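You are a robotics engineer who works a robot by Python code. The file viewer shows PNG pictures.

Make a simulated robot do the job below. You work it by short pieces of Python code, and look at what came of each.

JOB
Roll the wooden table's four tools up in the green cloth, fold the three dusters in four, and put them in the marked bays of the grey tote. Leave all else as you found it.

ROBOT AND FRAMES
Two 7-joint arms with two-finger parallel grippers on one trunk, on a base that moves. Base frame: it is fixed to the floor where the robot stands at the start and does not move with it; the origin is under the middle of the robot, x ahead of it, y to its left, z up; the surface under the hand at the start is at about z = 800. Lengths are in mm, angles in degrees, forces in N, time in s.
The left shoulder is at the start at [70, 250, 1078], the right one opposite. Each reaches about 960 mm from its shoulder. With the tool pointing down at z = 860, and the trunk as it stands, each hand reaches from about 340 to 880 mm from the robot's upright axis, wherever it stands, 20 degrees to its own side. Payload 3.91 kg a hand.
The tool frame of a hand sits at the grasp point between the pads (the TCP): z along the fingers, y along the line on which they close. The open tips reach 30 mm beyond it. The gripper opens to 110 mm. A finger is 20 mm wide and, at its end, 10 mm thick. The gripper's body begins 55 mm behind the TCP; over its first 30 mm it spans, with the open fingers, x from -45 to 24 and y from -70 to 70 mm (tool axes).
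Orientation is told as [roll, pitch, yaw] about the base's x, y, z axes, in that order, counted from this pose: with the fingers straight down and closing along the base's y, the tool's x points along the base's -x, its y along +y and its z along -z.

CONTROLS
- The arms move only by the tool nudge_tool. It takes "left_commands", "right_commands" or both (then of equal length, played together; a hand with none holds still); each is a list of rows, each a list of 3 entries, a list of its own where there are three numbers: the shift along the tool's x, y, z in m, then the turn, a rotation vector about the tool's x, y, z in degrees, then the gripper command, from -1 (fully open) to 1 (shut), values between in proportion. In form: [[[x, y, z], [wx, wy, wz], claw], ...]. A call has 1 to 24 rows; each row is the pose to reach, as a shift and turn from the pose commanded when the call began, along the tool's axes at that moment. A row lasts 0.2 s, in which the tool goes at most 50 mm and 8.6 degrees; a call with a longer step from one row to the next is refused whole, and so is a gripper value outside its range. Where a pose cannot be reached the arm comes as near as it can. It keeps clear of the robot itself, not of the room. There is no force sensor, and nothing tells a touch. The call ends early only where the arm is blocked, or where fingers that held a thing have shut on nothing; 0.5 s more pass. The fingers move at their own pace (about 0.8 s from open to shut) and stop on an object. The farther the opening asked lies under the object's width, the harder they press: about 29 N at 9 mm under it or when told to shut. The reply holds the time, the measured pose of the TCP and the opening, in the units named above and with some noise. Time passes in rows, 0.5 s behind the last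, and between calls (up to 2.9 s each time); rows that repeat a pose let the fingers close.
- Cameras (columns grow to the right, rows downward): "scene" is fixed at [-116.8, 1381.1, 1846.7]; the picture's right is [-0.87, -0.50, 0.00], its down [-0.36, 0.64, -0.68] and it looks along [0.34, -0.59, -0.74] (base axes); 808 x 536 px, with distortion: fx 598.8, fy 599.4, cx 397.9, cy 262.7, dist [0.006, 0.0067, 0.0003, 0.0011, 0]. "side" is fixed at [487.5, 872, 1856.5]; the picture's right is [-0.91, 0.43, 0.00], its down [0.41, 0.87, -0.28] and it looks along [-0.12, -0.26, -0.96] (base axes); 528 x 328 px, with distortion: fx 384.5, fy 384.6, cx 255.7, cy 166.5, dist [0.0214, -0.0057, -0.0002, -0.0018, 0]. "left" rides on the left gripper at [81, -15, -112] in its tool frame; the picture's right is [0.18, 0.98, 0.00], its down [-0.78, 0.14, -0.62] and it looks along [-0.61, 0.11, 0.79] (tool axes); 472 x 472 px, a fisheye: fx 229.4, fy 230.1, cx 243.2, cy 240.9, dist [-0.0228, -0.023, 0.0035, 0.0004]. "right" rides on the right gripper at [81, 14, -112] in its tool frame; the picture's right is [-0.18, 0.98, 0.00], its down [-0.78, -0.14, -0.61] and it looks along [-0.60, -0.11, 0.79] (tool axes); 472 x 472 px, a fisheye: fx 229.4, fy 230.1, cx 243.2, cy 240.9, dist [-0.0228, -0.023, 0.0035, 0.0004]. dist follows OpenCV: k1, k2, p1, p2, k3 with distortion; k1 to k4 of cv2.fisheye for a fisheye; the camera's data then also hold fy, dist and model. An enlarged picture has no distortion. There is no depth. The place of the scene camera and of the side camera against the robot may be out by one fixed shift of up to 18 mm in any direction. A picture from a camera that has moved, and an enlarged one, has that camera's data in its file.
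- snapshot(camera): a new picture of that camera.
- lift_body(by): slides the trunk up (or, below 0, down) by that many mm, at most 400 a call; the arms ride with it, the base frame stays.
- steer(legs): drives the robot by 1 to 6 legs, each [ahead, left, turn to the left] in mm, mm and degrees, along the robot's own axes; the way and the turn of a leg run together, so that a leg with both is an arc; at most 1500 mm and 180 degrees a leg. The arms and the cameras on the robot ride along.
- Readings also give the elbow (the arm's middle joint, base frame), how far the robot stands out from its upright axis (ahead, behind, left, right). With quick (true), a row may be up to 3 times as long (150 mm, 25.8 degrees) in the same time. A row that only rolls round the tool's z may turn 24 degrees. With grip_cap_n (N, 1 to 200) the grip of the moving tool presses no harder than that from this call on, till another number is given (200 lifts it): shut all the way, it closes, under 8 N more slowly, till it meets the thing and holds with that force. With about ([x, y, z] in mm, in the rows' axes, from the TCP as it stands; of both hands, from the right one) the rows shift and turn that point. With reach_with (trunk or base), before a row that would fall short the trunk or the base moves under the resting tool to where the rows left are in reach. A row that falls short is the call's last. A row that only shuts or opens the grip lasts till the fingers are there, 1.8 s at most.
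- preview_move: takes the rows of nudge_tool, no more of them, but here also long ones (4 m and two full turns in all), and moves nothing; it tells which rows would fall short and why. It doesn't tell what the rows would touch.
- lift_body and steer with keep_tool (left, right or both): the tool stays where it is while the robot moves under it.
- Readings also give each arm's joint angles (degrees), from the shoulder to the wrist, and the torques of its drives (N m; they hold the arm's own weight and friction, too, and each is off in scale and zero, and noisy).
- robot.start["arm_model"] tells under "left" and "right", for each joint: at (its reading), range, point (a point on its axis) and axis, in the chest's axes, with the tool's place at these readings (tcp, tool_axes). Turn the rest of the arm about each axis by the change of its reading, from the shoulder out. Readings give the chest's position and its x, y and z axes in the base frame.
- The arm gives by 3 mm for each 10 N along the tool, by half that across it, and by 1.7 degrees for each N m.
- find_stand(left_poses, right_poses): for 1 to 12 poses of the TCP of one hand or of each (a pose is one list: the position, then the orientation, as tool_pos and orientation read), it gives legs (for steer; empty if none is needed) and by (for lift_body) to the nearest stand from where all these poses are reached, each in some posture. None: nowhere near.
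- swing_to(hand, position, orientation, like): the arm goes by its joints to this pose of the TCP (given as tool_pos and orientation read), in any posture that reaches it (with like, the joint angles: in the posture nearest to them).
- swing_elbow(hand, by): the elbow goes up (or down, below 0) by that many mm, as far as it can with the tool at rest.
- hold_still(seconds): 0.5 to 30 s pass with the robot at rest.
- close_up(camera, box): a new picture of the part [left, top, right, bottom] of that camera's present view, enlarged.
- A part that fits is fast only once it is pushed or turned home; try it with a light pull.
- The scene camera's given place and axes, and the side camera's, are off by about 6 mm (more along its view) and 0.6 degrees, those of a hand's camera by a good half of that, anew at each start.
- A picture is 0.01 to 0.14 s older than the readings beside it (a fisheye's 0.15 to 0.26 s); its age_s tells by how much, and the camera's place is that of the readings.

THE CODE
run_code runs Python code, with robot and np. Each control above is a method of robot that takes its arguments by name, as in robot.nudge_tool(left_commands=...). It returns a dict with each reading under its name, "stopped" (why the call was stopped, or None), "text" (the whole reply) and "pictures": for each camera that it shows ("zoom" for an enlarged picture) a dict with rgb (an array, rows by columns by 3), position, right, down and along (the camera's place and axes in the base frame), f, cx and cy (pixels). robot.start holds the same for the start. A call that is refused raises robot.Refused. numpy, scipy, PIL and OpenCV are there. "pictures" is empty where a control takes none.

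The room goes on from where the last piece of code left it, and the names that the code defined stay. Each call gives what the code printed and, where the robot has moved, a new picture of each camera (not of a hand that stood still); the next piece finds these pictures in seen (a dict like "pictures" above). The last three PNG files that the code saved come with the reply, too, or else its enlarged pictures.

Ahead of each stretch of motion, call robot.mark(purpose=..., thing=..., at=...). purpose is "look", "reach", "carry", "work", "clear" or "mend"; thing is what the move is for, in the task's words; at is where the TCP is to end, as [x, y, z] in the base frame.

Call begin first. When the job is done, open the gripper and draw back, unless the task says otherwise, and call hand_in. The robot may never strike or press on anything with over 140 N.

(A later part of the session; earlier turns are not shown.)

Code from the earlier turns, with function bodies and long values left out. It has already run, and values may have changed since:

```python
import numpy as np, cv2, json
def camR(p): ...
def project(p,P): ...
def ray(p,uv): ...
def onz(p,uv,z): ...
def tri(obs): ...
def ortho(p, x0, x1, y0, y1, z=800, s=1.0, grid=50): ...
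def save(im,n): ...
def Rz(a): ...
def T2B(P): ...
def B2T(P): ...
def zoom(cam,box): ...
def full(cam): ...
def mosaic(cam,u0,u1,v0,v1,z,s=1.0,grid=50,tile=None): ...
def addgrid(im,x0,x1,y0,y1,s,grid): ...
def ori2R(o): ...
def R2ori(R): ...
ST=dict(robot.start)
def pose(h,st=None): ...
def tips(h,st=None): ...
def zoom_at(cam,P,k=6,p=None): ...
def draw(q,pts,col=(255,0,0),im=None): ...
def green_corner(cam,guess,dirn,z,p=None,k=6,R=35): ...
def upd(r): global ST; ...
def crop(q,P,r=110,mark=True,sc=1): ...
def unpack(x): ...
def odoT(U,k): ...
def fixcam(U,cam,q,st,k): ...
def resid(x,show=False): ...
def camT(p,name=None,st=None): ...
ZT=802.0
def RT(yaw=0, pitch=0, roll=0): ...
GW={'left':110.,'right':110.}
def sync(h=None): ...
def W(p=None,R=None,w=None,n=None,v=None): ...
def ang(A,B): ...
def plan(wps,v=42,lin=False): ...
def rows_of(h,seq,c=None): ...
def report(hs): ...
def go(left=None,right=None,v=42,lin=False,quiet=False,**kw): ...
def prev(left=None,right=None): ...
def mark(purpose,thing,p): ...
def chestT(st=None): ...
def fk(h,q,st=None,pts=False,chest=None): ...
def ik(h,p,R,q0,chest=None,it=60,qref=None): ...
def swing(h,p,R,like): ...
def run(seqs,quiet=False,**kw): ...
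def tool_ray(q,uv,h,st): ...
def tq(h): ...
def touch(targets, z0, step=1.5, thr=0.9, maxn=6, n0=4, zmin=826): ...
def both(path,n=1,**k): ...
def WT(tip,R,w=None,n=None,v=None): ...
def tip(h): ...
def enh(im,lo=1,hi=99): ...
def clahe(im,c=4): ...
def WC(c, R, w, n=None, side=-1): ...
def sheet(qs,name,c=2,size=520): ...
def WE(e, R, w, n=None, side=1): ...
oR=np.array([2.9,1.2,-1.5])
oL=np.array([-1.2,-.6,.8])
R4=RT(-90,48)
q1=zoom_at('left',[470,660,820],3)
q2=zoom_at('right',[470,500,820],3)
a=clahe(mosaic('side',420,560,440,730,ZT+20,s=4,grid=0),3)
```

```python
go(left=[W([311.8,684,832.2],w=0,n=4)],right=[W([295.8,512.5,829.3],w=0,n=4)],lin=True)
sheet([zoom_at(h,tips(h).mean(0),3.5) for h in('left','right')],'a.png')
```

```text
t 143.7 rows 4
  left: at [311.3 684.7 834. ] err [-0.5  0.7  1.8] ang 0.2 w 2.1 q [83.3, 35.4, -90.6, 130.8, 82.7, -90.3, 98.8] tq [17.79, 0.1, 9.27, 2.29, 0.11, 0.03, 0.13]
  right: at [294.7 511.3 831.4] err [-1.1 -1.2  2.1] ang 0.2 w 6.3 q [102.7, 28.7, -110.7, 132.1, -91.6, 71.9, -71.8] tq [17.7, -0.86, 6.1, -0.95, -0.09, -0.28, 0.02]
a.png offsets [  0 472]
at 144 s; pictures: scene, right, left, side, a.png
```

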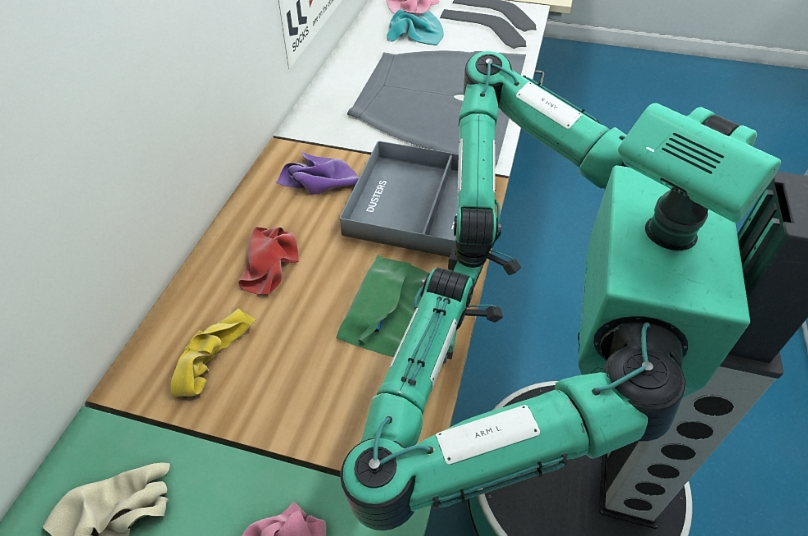

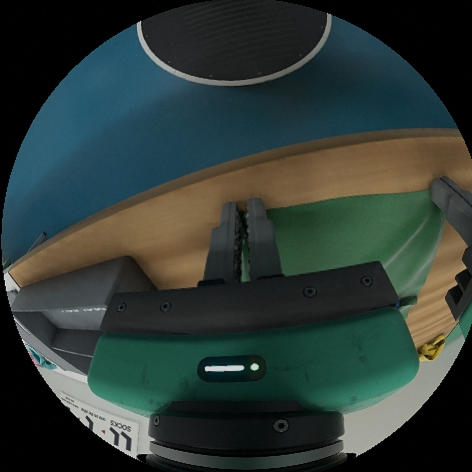

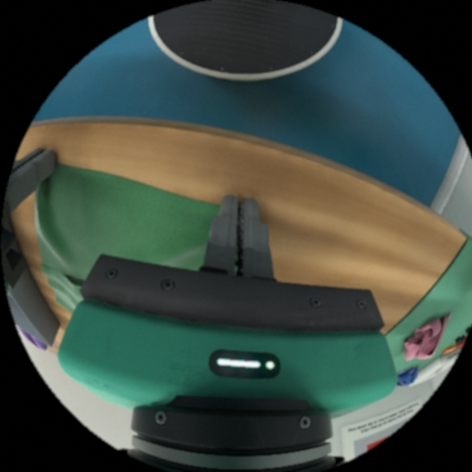

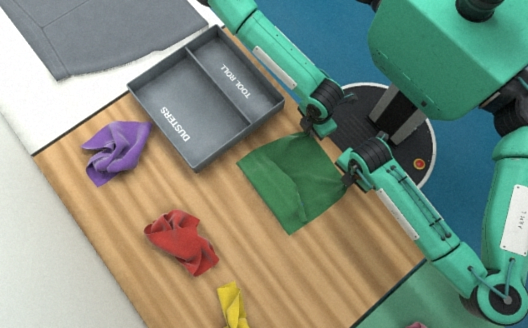

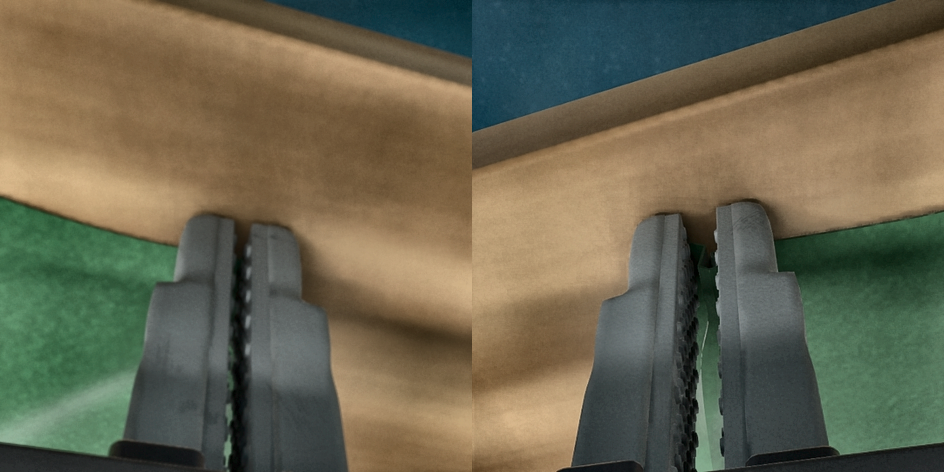

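```python
OL=np.array([3.,-2,2.5]); OR=np.array([1.5,0,-2])   # told minus world
pathL=[(322,686,845,0,2),(372,680,893,-4,2),(450,673,912,-10,2),(515,669,886,-18,2),(552,668,846,-24,2),(572,668,823,-26,3),(587,668,813,-27,3)]
pathR=[(308,511,848,0,2),(364,502,902,-4,2),(450,494,922,-10,2),(522,489,894,-18,2),(562,488,850,-24,2),(583,488,824,-26,3),(598,488,813,-27,3)]
wl=[WT(OL+a[:3],RT(4*(1-min(1,i/3)),a[3]),0,a[4]) for i,a in enumerate(pathL)]
wr=[WT(OR+a[:3],RT(-6*(1-min(1,i/3)),a[3]),0,a[4]) for i,a in enumerate(pathR)]
r=prev(left=wl,right=wr)
if 'every row' in r['text']:
    mark('work','roll the green cloth round the tools',wl[-1]['p'])
    go(left=wl[:6],right=wr[:6])
    sheet([zoom_at(h,tips(h).mean(0)+[-40,0,0],2) for h in('left','right')],'a.png')
    save(addgrid(clahe(mosaic('side',400,640,430,740,ZT+15,s=2.5,grid=0),2),400,640,430,740,2.5,20),'m_l.png')
```

```text
every row is in reach
t 146.9 rows 14
  left: at [587.8 665.9 852.9] err [-0.4 -0.1  0.4] ang 0.2 w 2.1 q [86.5, 11.8, -89.8, 54.9, 105.3, -106.6, 44.9] tq [31.74, -0.81, 9.5, 1.34, 0.3, -0.31, 0.07]
  right: at [596.  486.5 849.7] err [-1.7 -1.5  0.7] ang 0.1 w 6.3 q [92.9, 13.9, -104.4, 55.4, -63.0, 100.0, -139.2] tq [29.62, -0.12, 7.77, -1.8, 0.11, 0.41, 0.04]
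a.png offsets [  0 472]
at 147 s; pictures: scene, right, left, side, a.png, m_l.png
```

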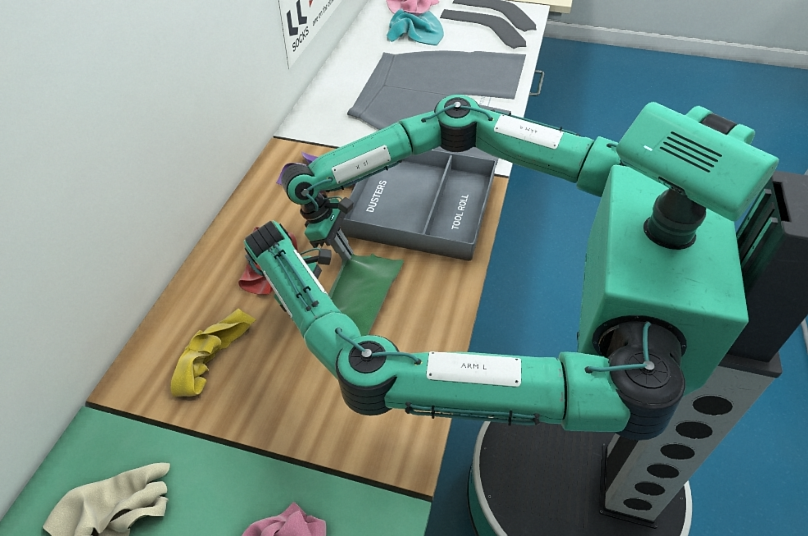

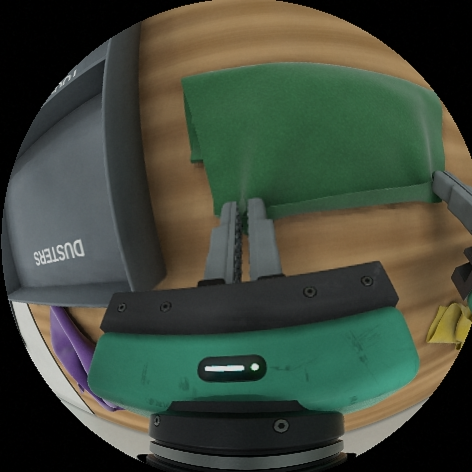

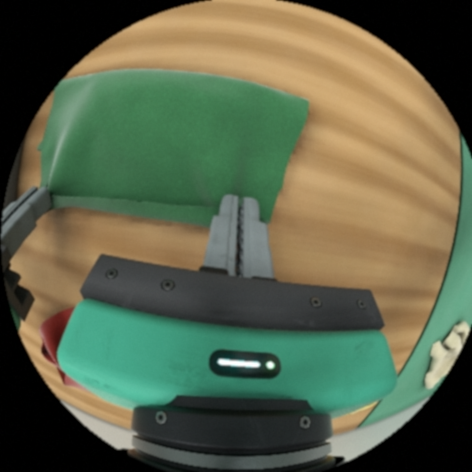

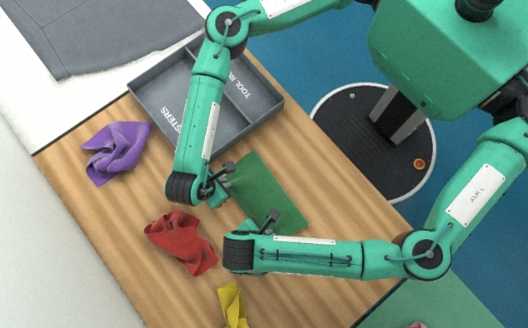

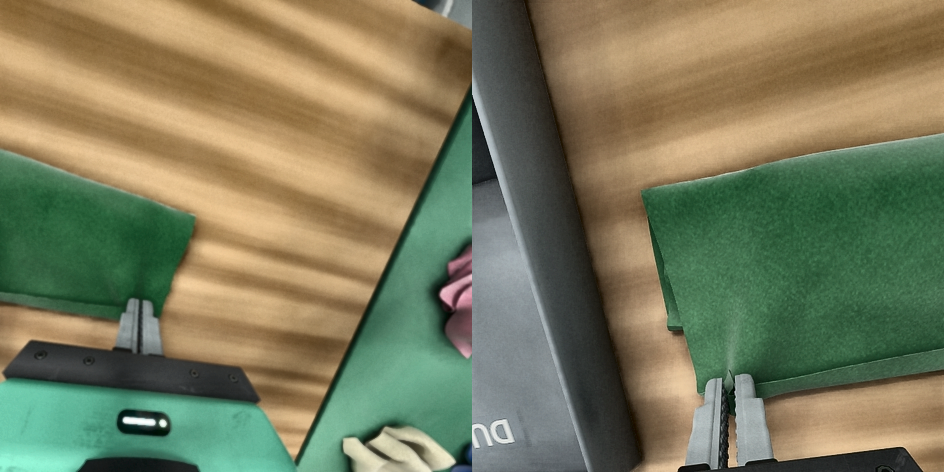

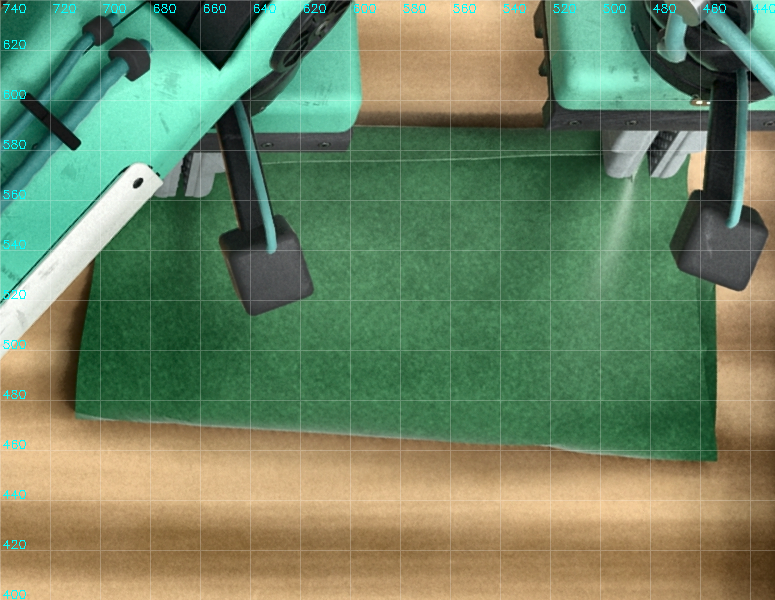

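```python
go(left=[WT(OL+[574,668,811],RT(0,-28),0,2),WT(OL+[577,668,812],RT(0,-28),24,2)],right=[WT(OR+[586,488,811],RT(0,-28),0,2),WT(OR+[589,488,812],RT(0,-28),24,2)],quiet=True)
mark('clear','tool roll',[600,800,930])
go(left=[WT(OL+[596,670,826],RT(0,-26),26,2),W([600,740,915],RT(0,-8),40),W([590,850,960],RT(0),50)],right=[WT(OR+[608,488,826],RT(0,-26),26,2),W([575,510,915],RT(-30,-8),70),W([515,540,945],RT(-70),100)])
save(addgrid(clahe(mosaic('side',400,640,430,740,ZT+15,s=3,grid=0),2),400,640,430,740,3,20),'m_l.png')
save(clahe(zoom_at('scene',[520,610,812],6)['rgb'],2),'b.png')
```

```text
t 152.2 rows 12
  left: at [589.6 850.2 959.6] err [-0.4  0.2 -0.4] ang 0.2 w 51.0 q [97.5, 40.3, -88.7, 82.7, 94.9, -96.5, 42.2] tq [26.1, -1.31, 11.76, 0.83, 0.12, -0.04, 0.1]
  right: at [514.  539.3 945.4] err [-1.  -0.7  0.4] ang 0.1 w 99.5 q [112.8, 21.1, -110.1, 92.8, -69.1, 78.1, -43.6] tq [24.54, -0.67, 8.8, -3.43, -0.09, 0.03, 0.05]
at 152 s; pictures: scene, right, left, side, m_l.png, b.png
```

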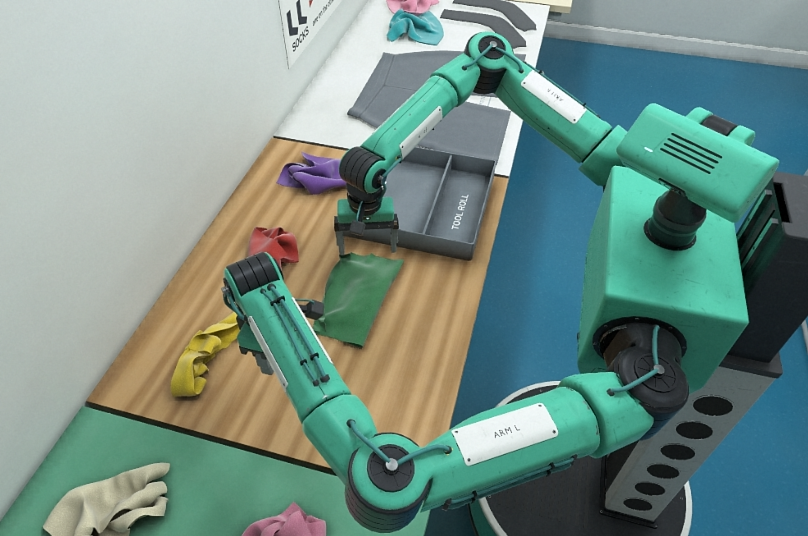

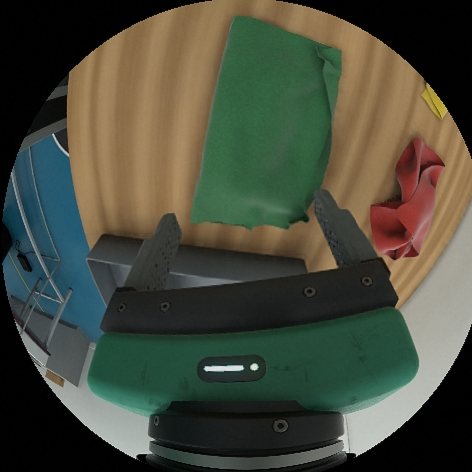

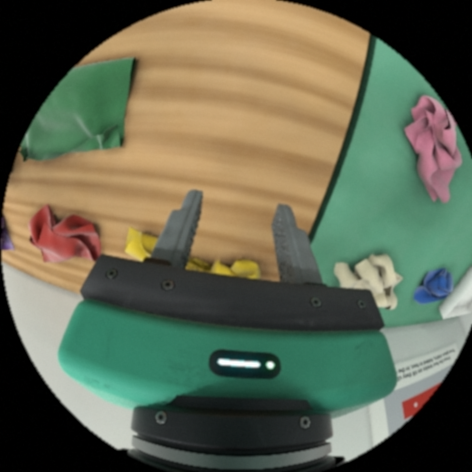

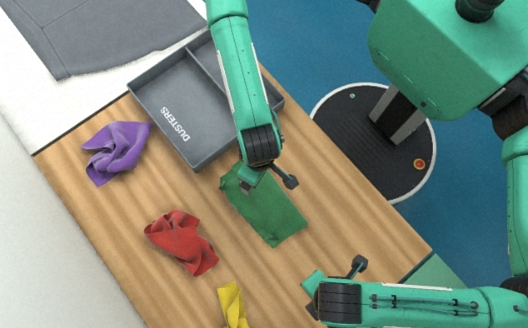

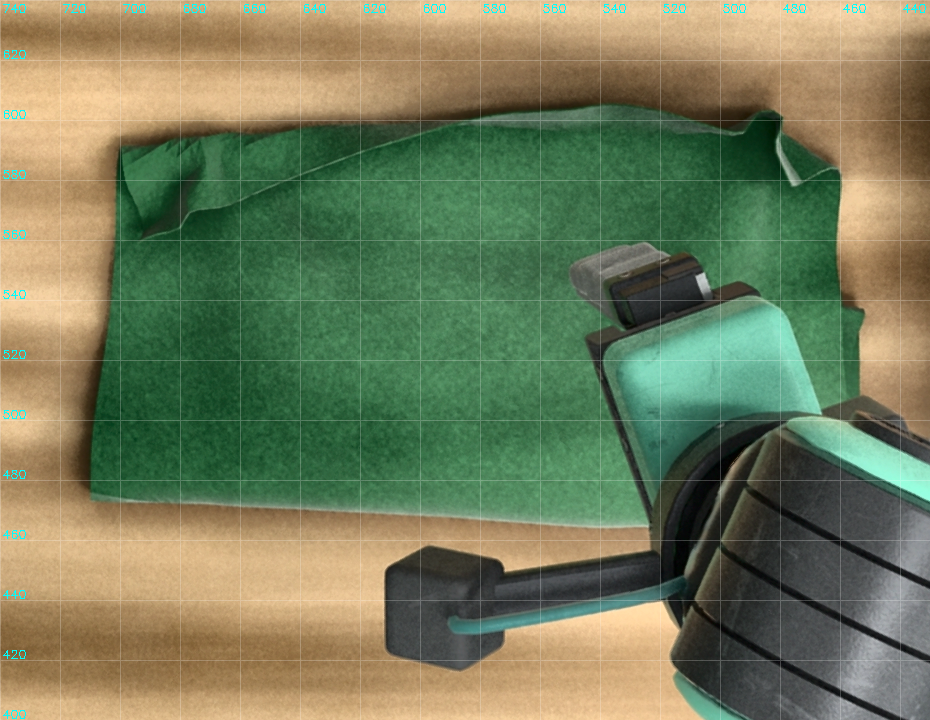

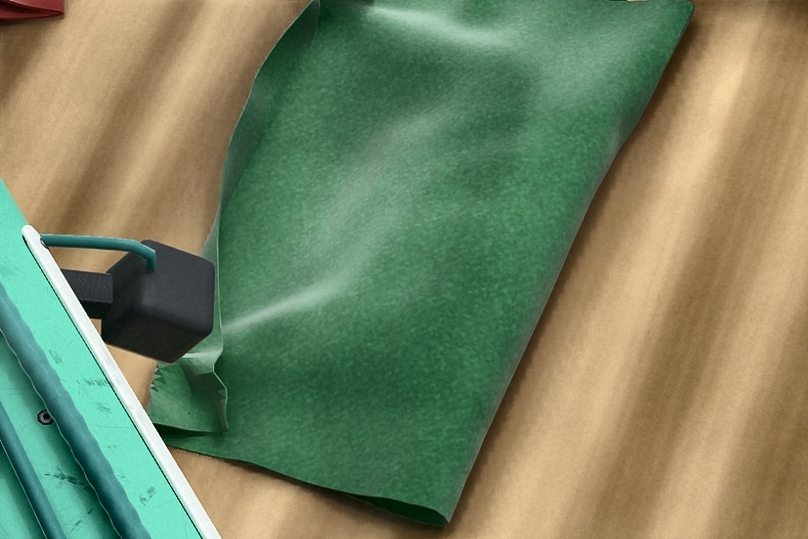

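```python
a=mosaic('scene',250,660,40,440,ZT+70,s=1.6,grid=20); b=mosaic('side',250,660,40,440,ZT+70,s=1.6,grid=20); save(np.hstack([a,b]),'m_l.png')
a=mosaic('scene',250,660,40,440,ZT+4,s=1.6,grid=20); b=mosaic('side',250,660,40,440,ZT+4,s=1.6,grid=20); save(np.hstack([a,b]),'a.png')
save(addgrid(clahe(mosaic('right',440,620,440,730,ZT+12,s=3,grid=0,tile=3),3),440,620,440,730,3,20),'b.png')
```

```text
at 152 s; pictures: m_l.png, a.png, b.png
```

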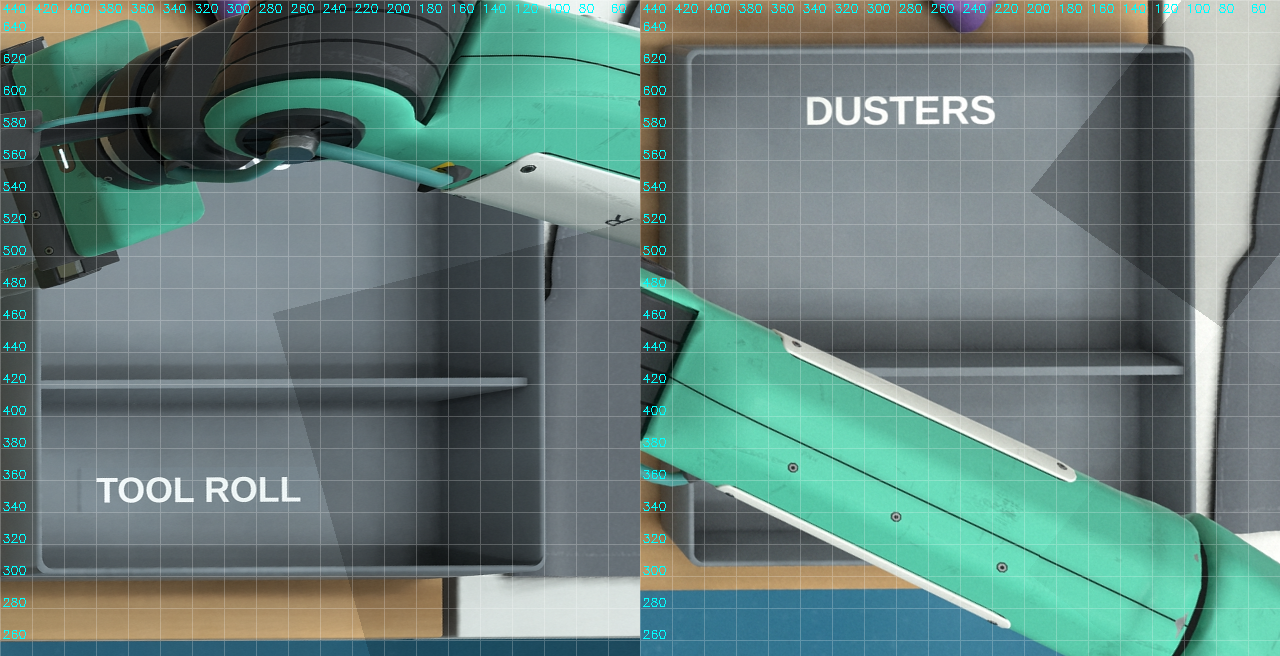

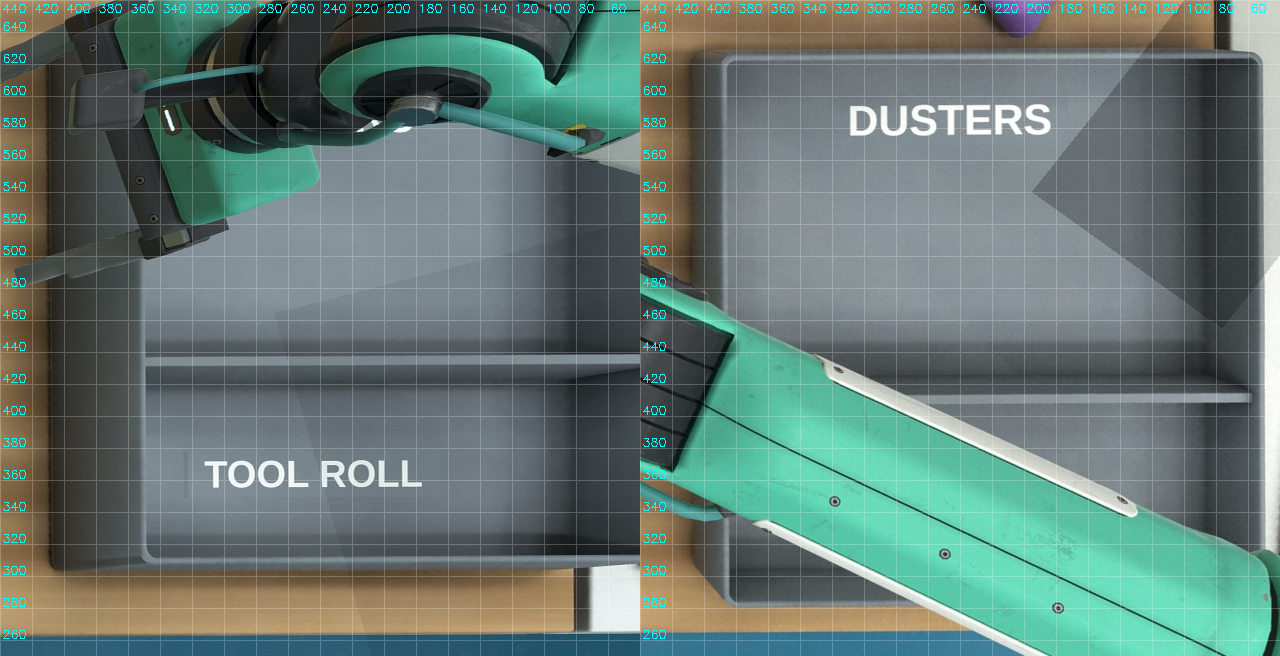

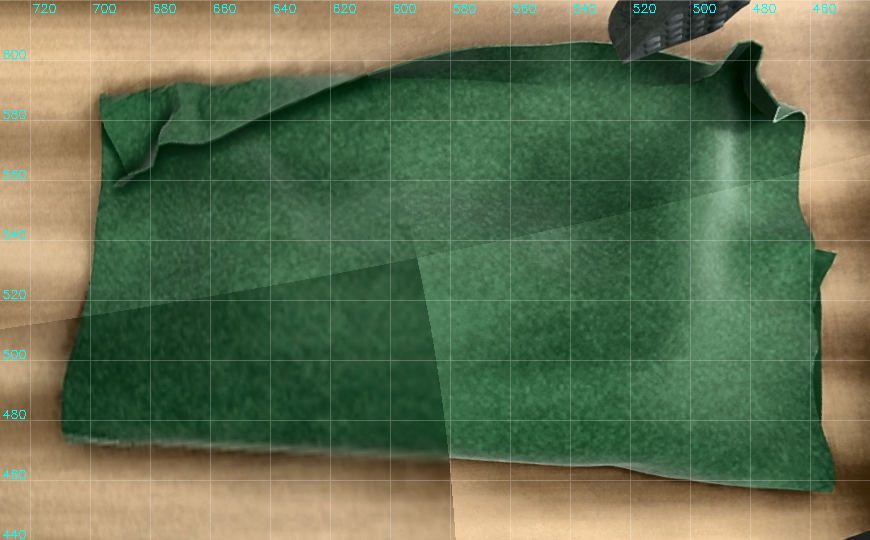

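```python
Rg=RT(-93.5)
mark('reach','tool roll',[509,586,833])
go(right=[W([509,582,875],Rg,98),W([509,586,833],None,98,n=3)],quiet=True)
q0=zoom_at('right',[509,600,812],2)
go(right=[W(w=78,n=2),W(w=66,n=2)])
q1=zoom_at('right',[509,600,812],2); sheet([q0,q1],'a.png')
save(clahe(zoom_at('scene',[520,610,812],6)['rgb'],2),'b.png')
```

```text
t 156.0 rows 4
  right: at [508.5 584.4 834.5] err [-0.5 -1.6  1.5] ang 0.3 w 65.5 q [105.5, 13.2, -116.7, 90.4, -74.0, 67.8, -15.7] tq [24.59, 0.02, 8.39, -2.82, -0.05, 0.06, 0.1]
a.png offsets [  0 472]
at 158 s; pictures: scene, right, side, a.png, b.png
```

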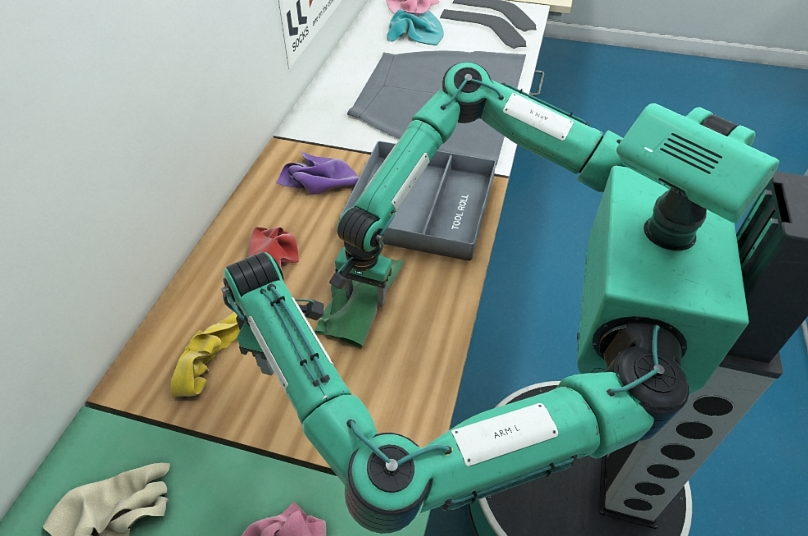

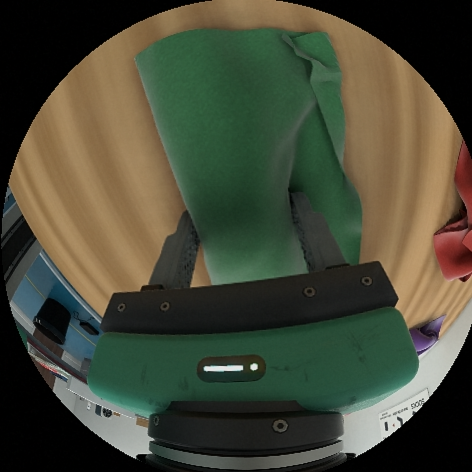

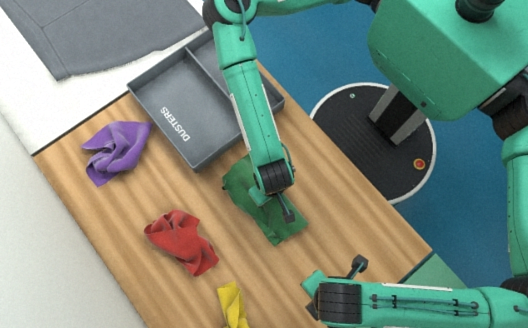

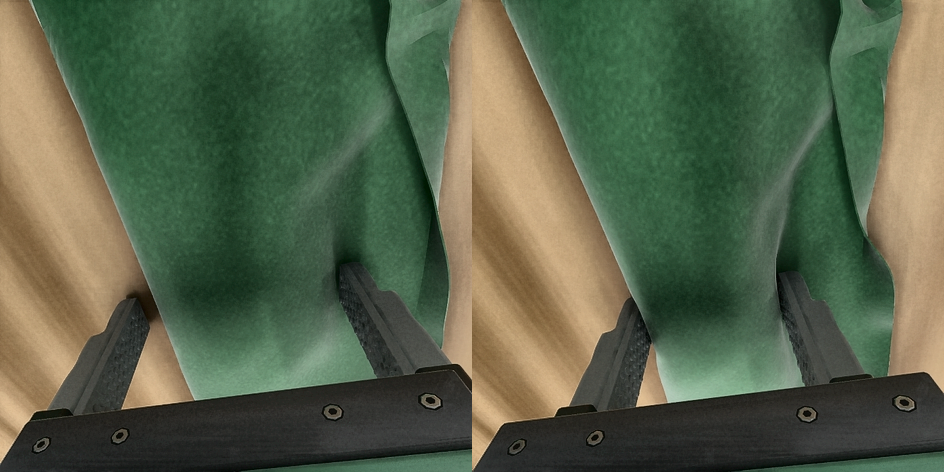

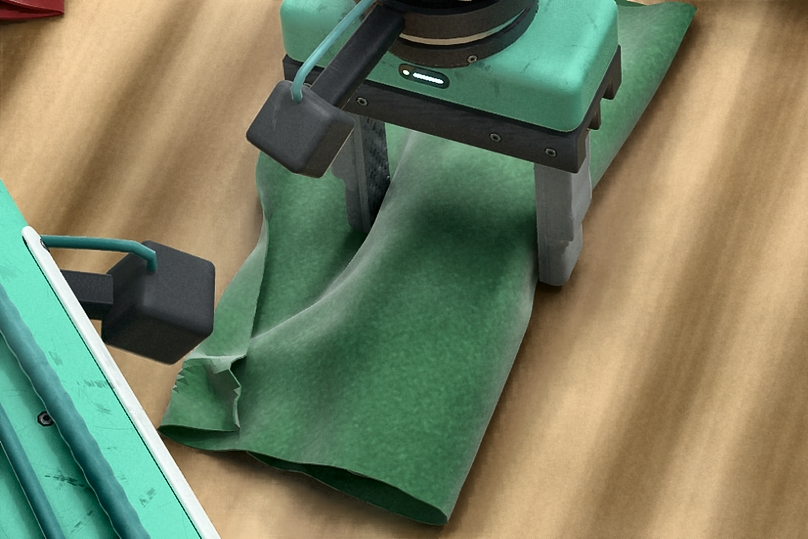

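```python
go(right=[W([509,586,835.5],w=66,n=1),W(w=44,n=4)],lin=True)
q1=zoom_at('right',[509,600,812],2); sheet([q1,zoom_at('scene',[520,610,812],6)],'a.png')
```

```text
NOTE: stopped in row 5 (right hand): the held thing left the tool; the commanded pose is now the measured one ['stopped in row 5 (right hand): the held thing left the tool; the commanded pose is now the measured one']
  right: at [508.  584.6 836.6] err [-1.  -1.4  1.1] ang 0.3 w 41.6 q [106.3, 13.2, -117.4, 90.7, -73.3, 66.9, -15.4] tq [25.35, 0.71, 8.57, -2.38, -0.09, -0.01, -0.01]
Traceback (most recent call last):
  File "code65", line 2, in <module>
    go(right=[W([509,586,835.5],w=66,n=1),W(w=44,n=4)],lin=True)
    ~~^^^^^^^^^^^^^^^^^^^^^^^^^^^^^^^^^^^^^^^^^^^^^^^^^^^^^^^^^^
  File "code13", line 57, in go
    return run(plan({h:w for h,w in(('left',left),('right',right)) if w},v,lin),quiet,**kw)
  File "code17", line 12, in run
    report(hs); sync(); raise RuntimeError('stopped')
                        ^^^^^^^^^^^^^^^^^^^^^^^^^^^^^
RuntimeError: stopped
at 168 s; pictures: scene, right, side
```

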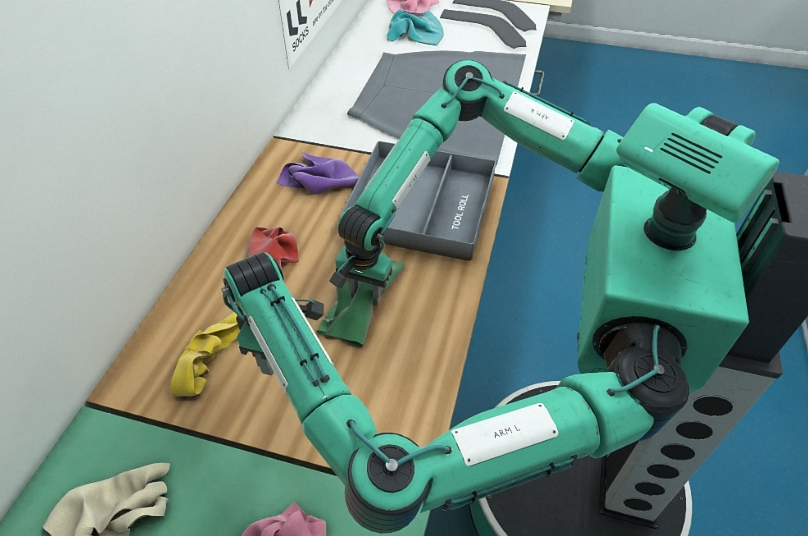

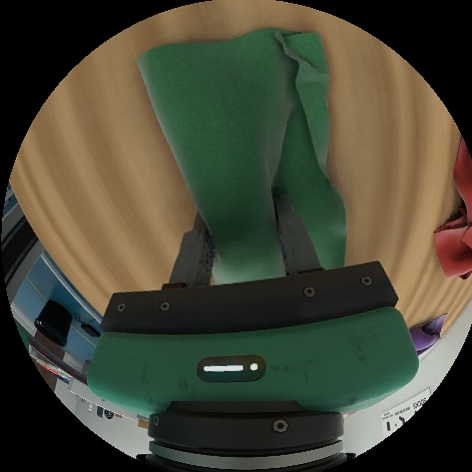

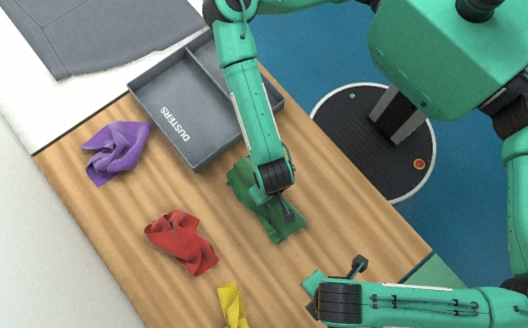

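```python
print(ST['right_grip_width']); GW['right']=44.
q1=zoom_at('right',[509,620,812],2); sheet([q1,zoom_at('scene',[520,630,812],6)],'a.png')
sheet([zoom_at('left',[520,660,812],4),zoom_at('side',[520,580,812],4)],'b.png')
```

```text
41.6
a.png offsets [  0 472]
b.png offsets [  0 472]
at 168 s; pictures: a.png, b.png
```

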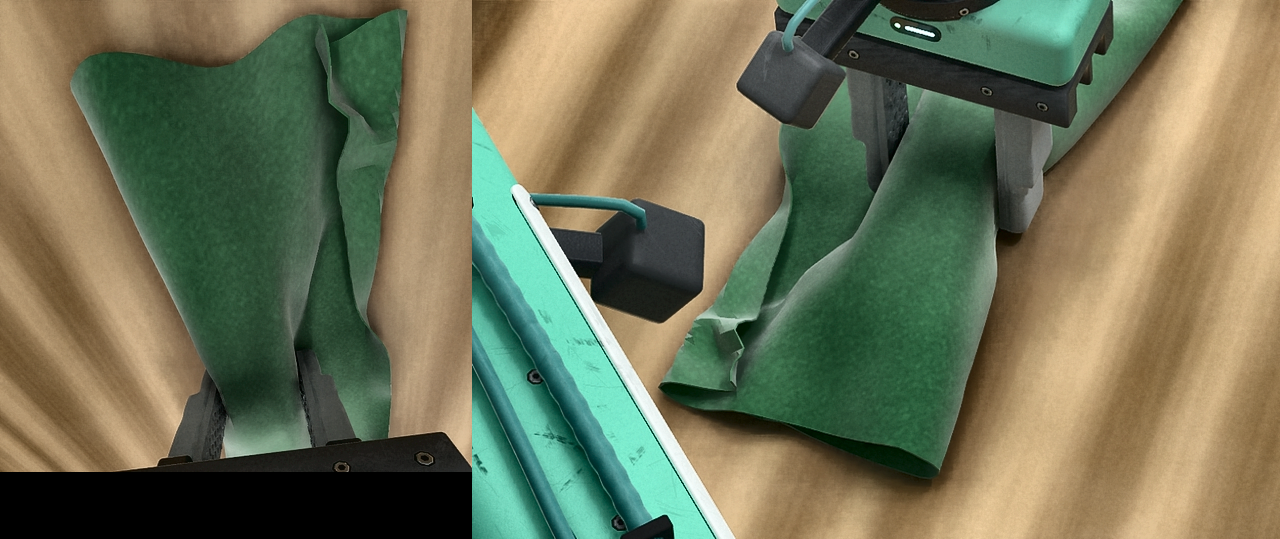

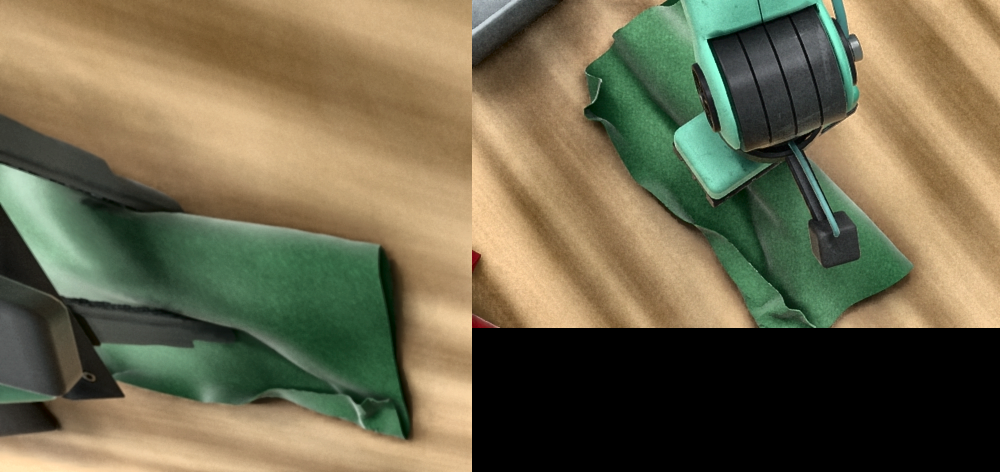

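```python
go(right=[W(w=32,n=2)])
q1=zoom_at('right',[509,620,812],2); sheet([q1,zoom_at('scene',[520,630,812],6)],'a.png')
```

```text
t 168.6 rows 2
  right: at [507.9 585.  838. ] err [-0.1  0.4  1.4] ang 0.1 w 35.7 q [106.3, 13.1, -117.3, 90.5, -73.1, 67.1, -15.6] tq [23.9, 0.7, 7.26, -2.77, -0.11, 0.06, 0.05]
a.png offsets [  0 472]
at 170 s; pictures: scene, right, side, a.png
```

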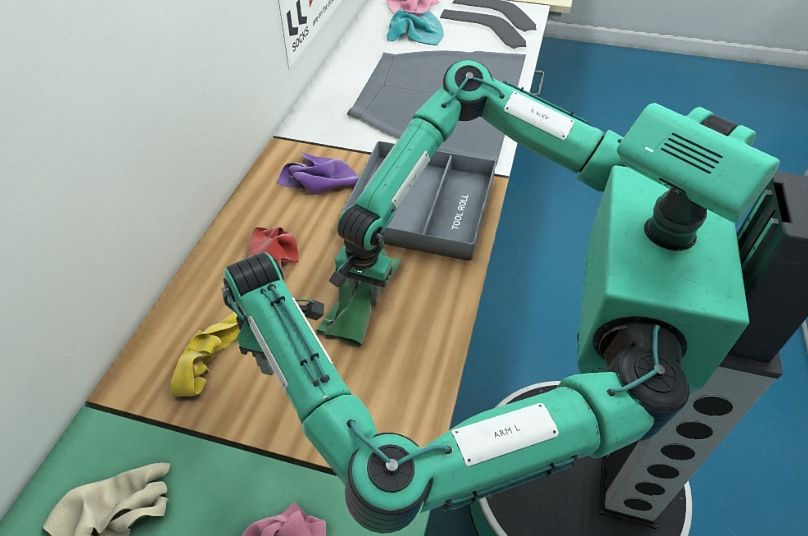

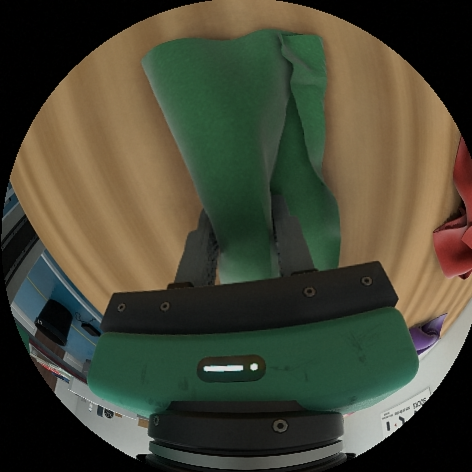

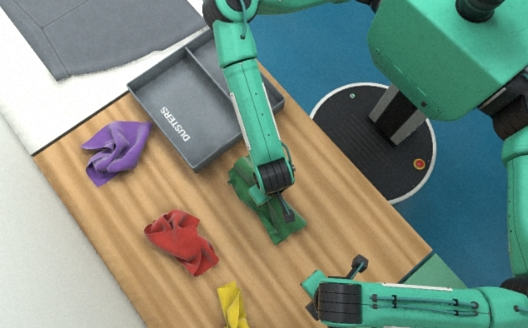

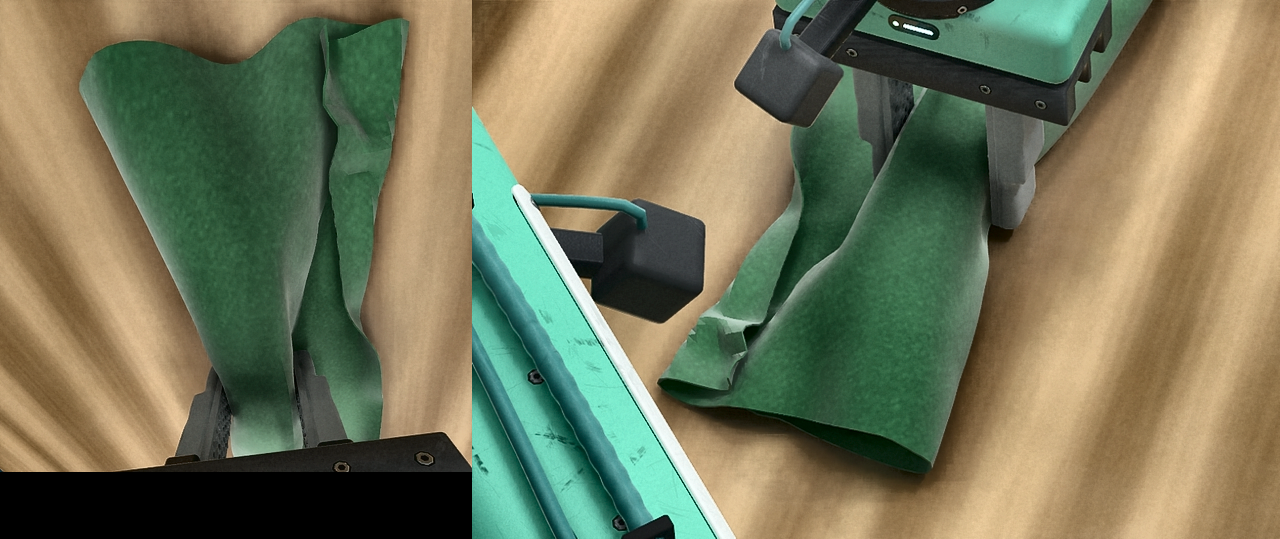

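```python
mark('carry','tool roll into its bay',[370,250,840])
try:
    go(right=[W([508,584,852],w=30,n=2),W([503,575,885],n=2)])
except RuntimeError: pass
q1=zoom_at('right',[505,620,850],2); sheet([q1,zoom_at('scene',[510,610,850],6)],'a.png')
sheet([zoom_at('left',[510,640,850],4),zoom_at('side',[510,580,850],4)],'b.png')
```

```text
t 171.9 rows 4
  right: at [503.  574.5 884.5] err [ 0.  -0.5 -0.5] ang 0.1 w 29.8 q [110.1, 15.7, -114.9, 92.9, -70.7, 70.6, -16.0] tq [24.14, 0.02, 8.25, -3.09, 0.01, 0.12, 0.04]
a.png offsets [  0 472]
b.png offsets [  0 472]
at 172 s; pictures: scene, right, side, a.png, b.png
```

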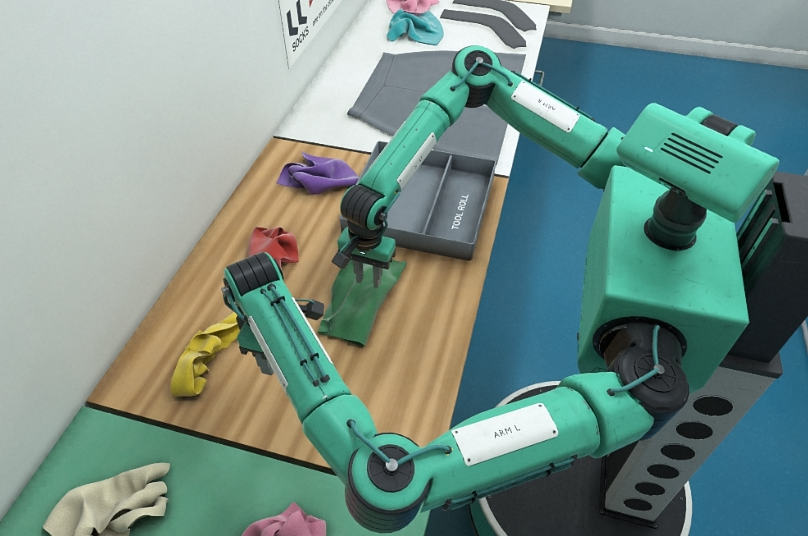

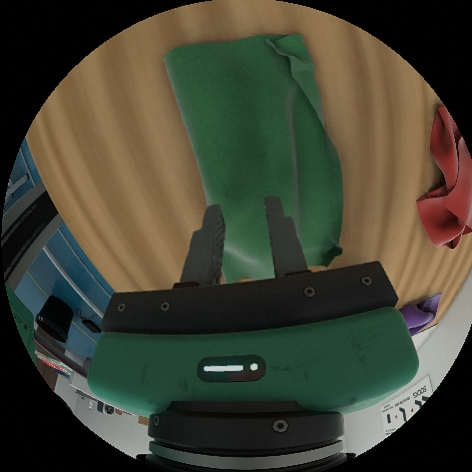

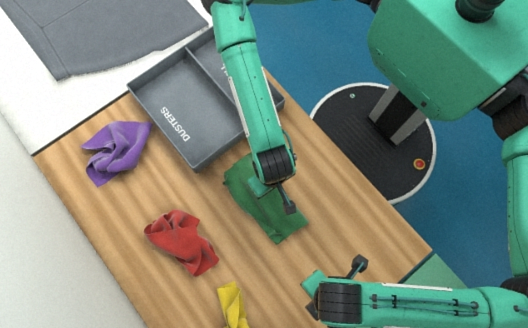

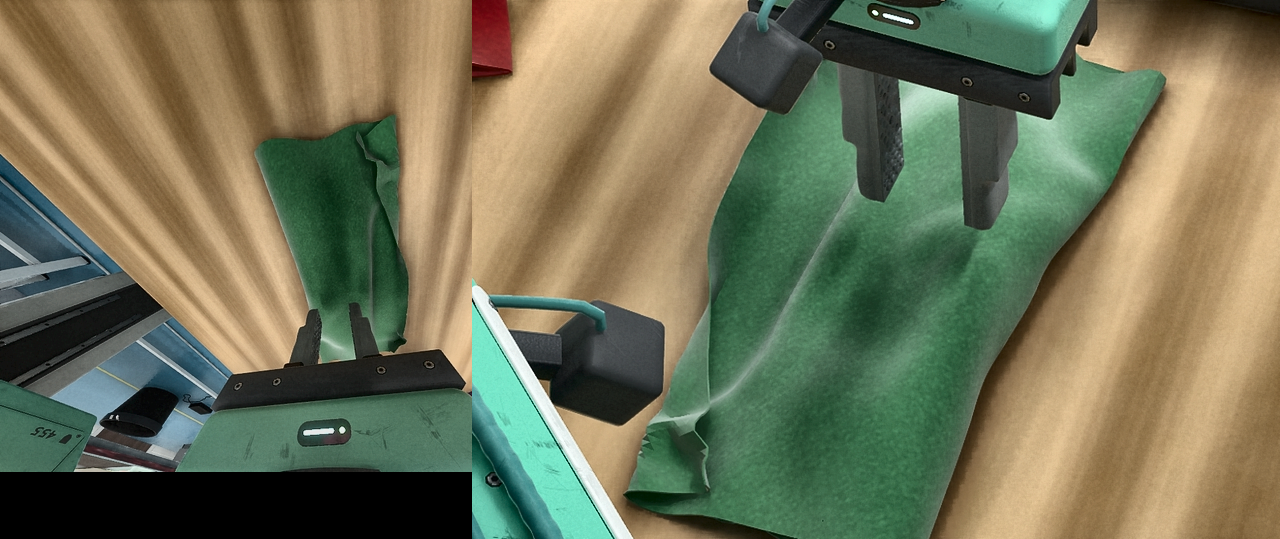

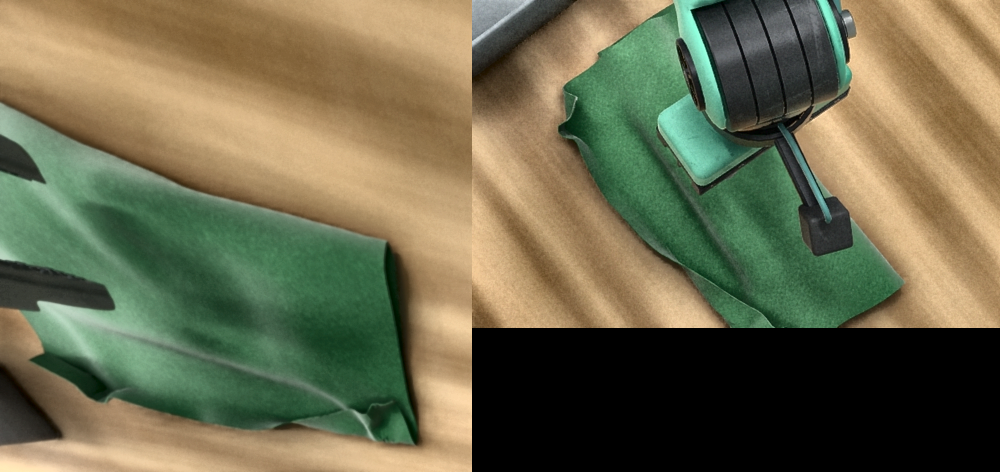

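```python
a=addgrid(clahe(mosaic('scene',440,620,430,730,ZT+15,s=3,grid=0),4),440,620,430,730,3,20)
b=addgrid(clahe(mosaic('side',440,620,430,730,ZT+15,s=3,grid=0),4),440,620,430,730,3,20)
save(np.vstack([a,b]),'a.png')
save(addgrid(clahe(mosaic('right',440,620,430,730,ZT+15,s=3,grid=0,tile=1.5),4),440,620,430,730,3,20),'b.png')
sheet([zoom_at('left',[510,700,808],8),zoom_at('scene',[515,700,808],8)],'m_l.png',c=4)
```

```text
m_l.png offsets [  0 472]
at 172 s; pictures: a.png, b.png, m_l.png
```

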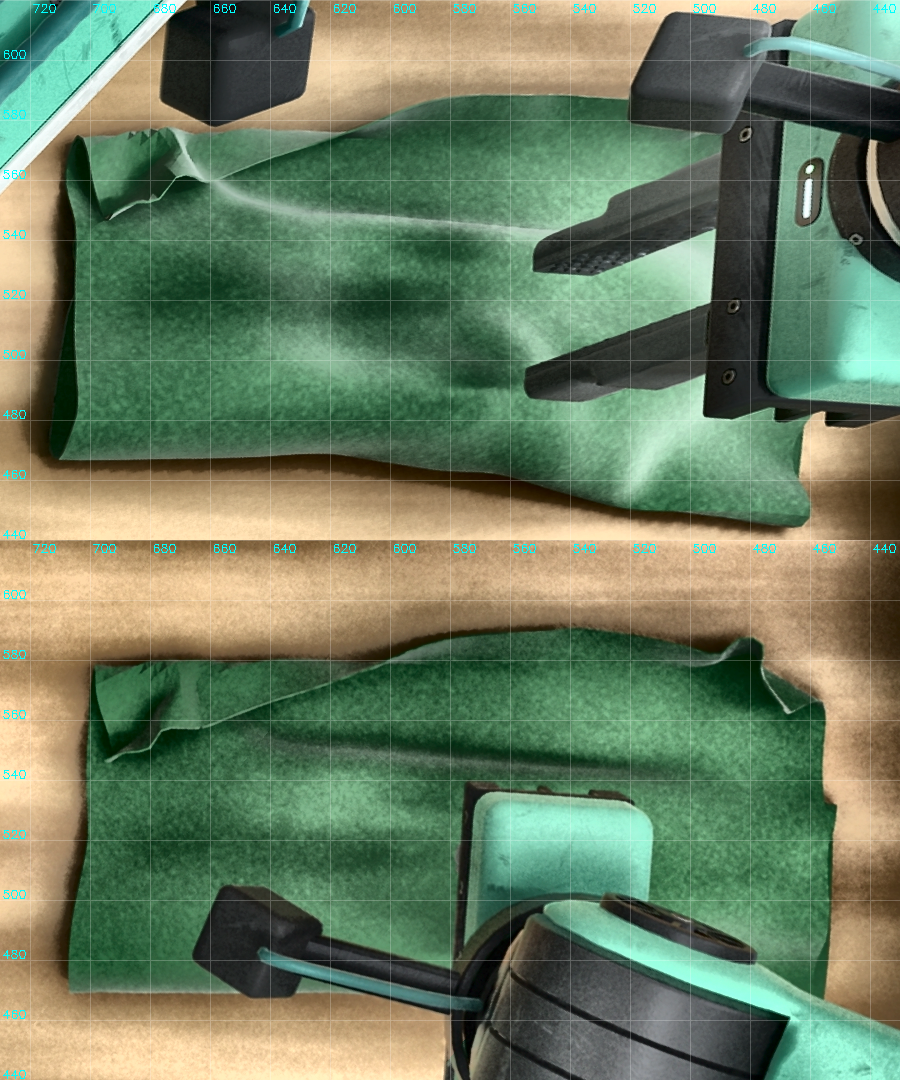

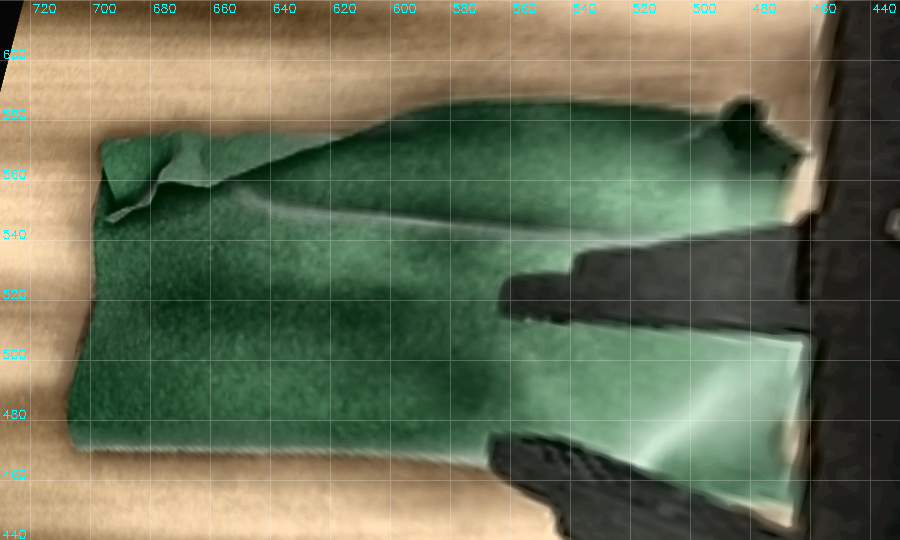

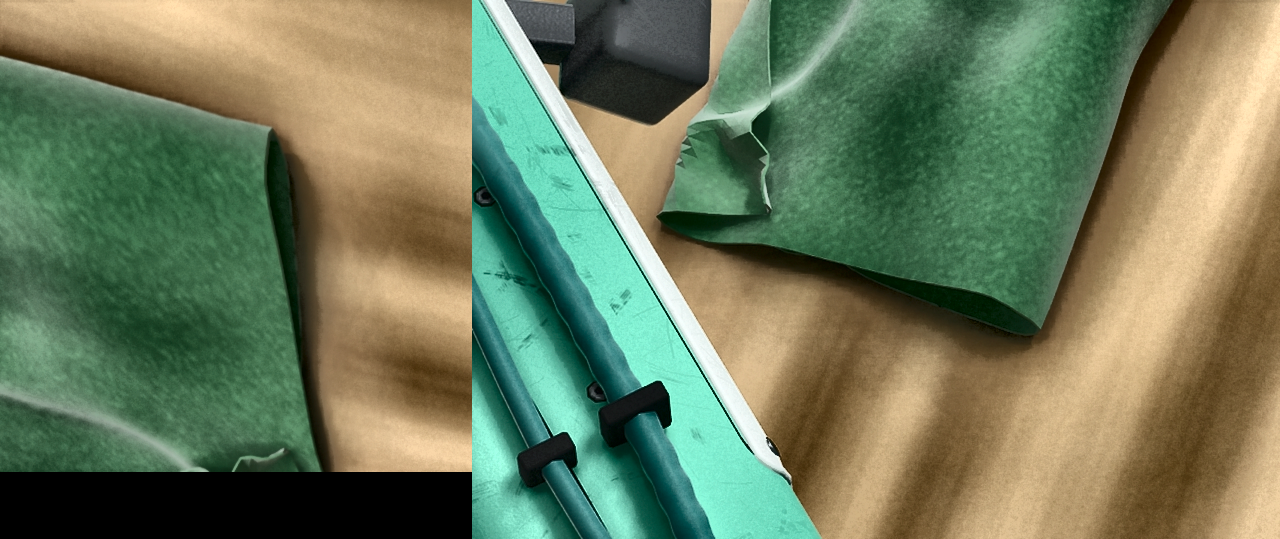

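```python
def pv(left=None,right=None):
    r=prev(left,right); return 'every row' in r['text']
pv(left=[W([514,674,900],RT(-92),100),W([514,674,835]),W([514,674,960]),W([345,345,960],RT(-90)),W([345,345,880]),W([385,345,845])],
   right=[W([497,479,900],RT(-97),100),W([497,479,831]),W([497,479,956]),W([345,155,956],RT(-90)),W([345,155,876]),W([385,155,841])])
for p in([345,345,960],[345,345,880],[385,345,845]):
    print([np.round(a,0) for a in ik('left',np.array(p,float),RT(-90),ST['left_joint angles'])])
```

```text
every row is in reach
[array([105., -15., -91.,  81., 105., -87.,   5.]), np.float64(0.0), np.float64(0.0), array([ 357.,  715., 1164.])]
[array([ 95., -15., -94.,  82.,  96., -85.,   7.]), np.float64(0.0), np.float64(0.0), array([ 368.,  714., 1100.])]
[array([ 90., -15., -95.,  76.,  91., -85.,   1.]), np.float64(0.0), np.float64(0.0), array([ 370.,  714., 1064.])]
at 172 s; pictures: scene, side
```

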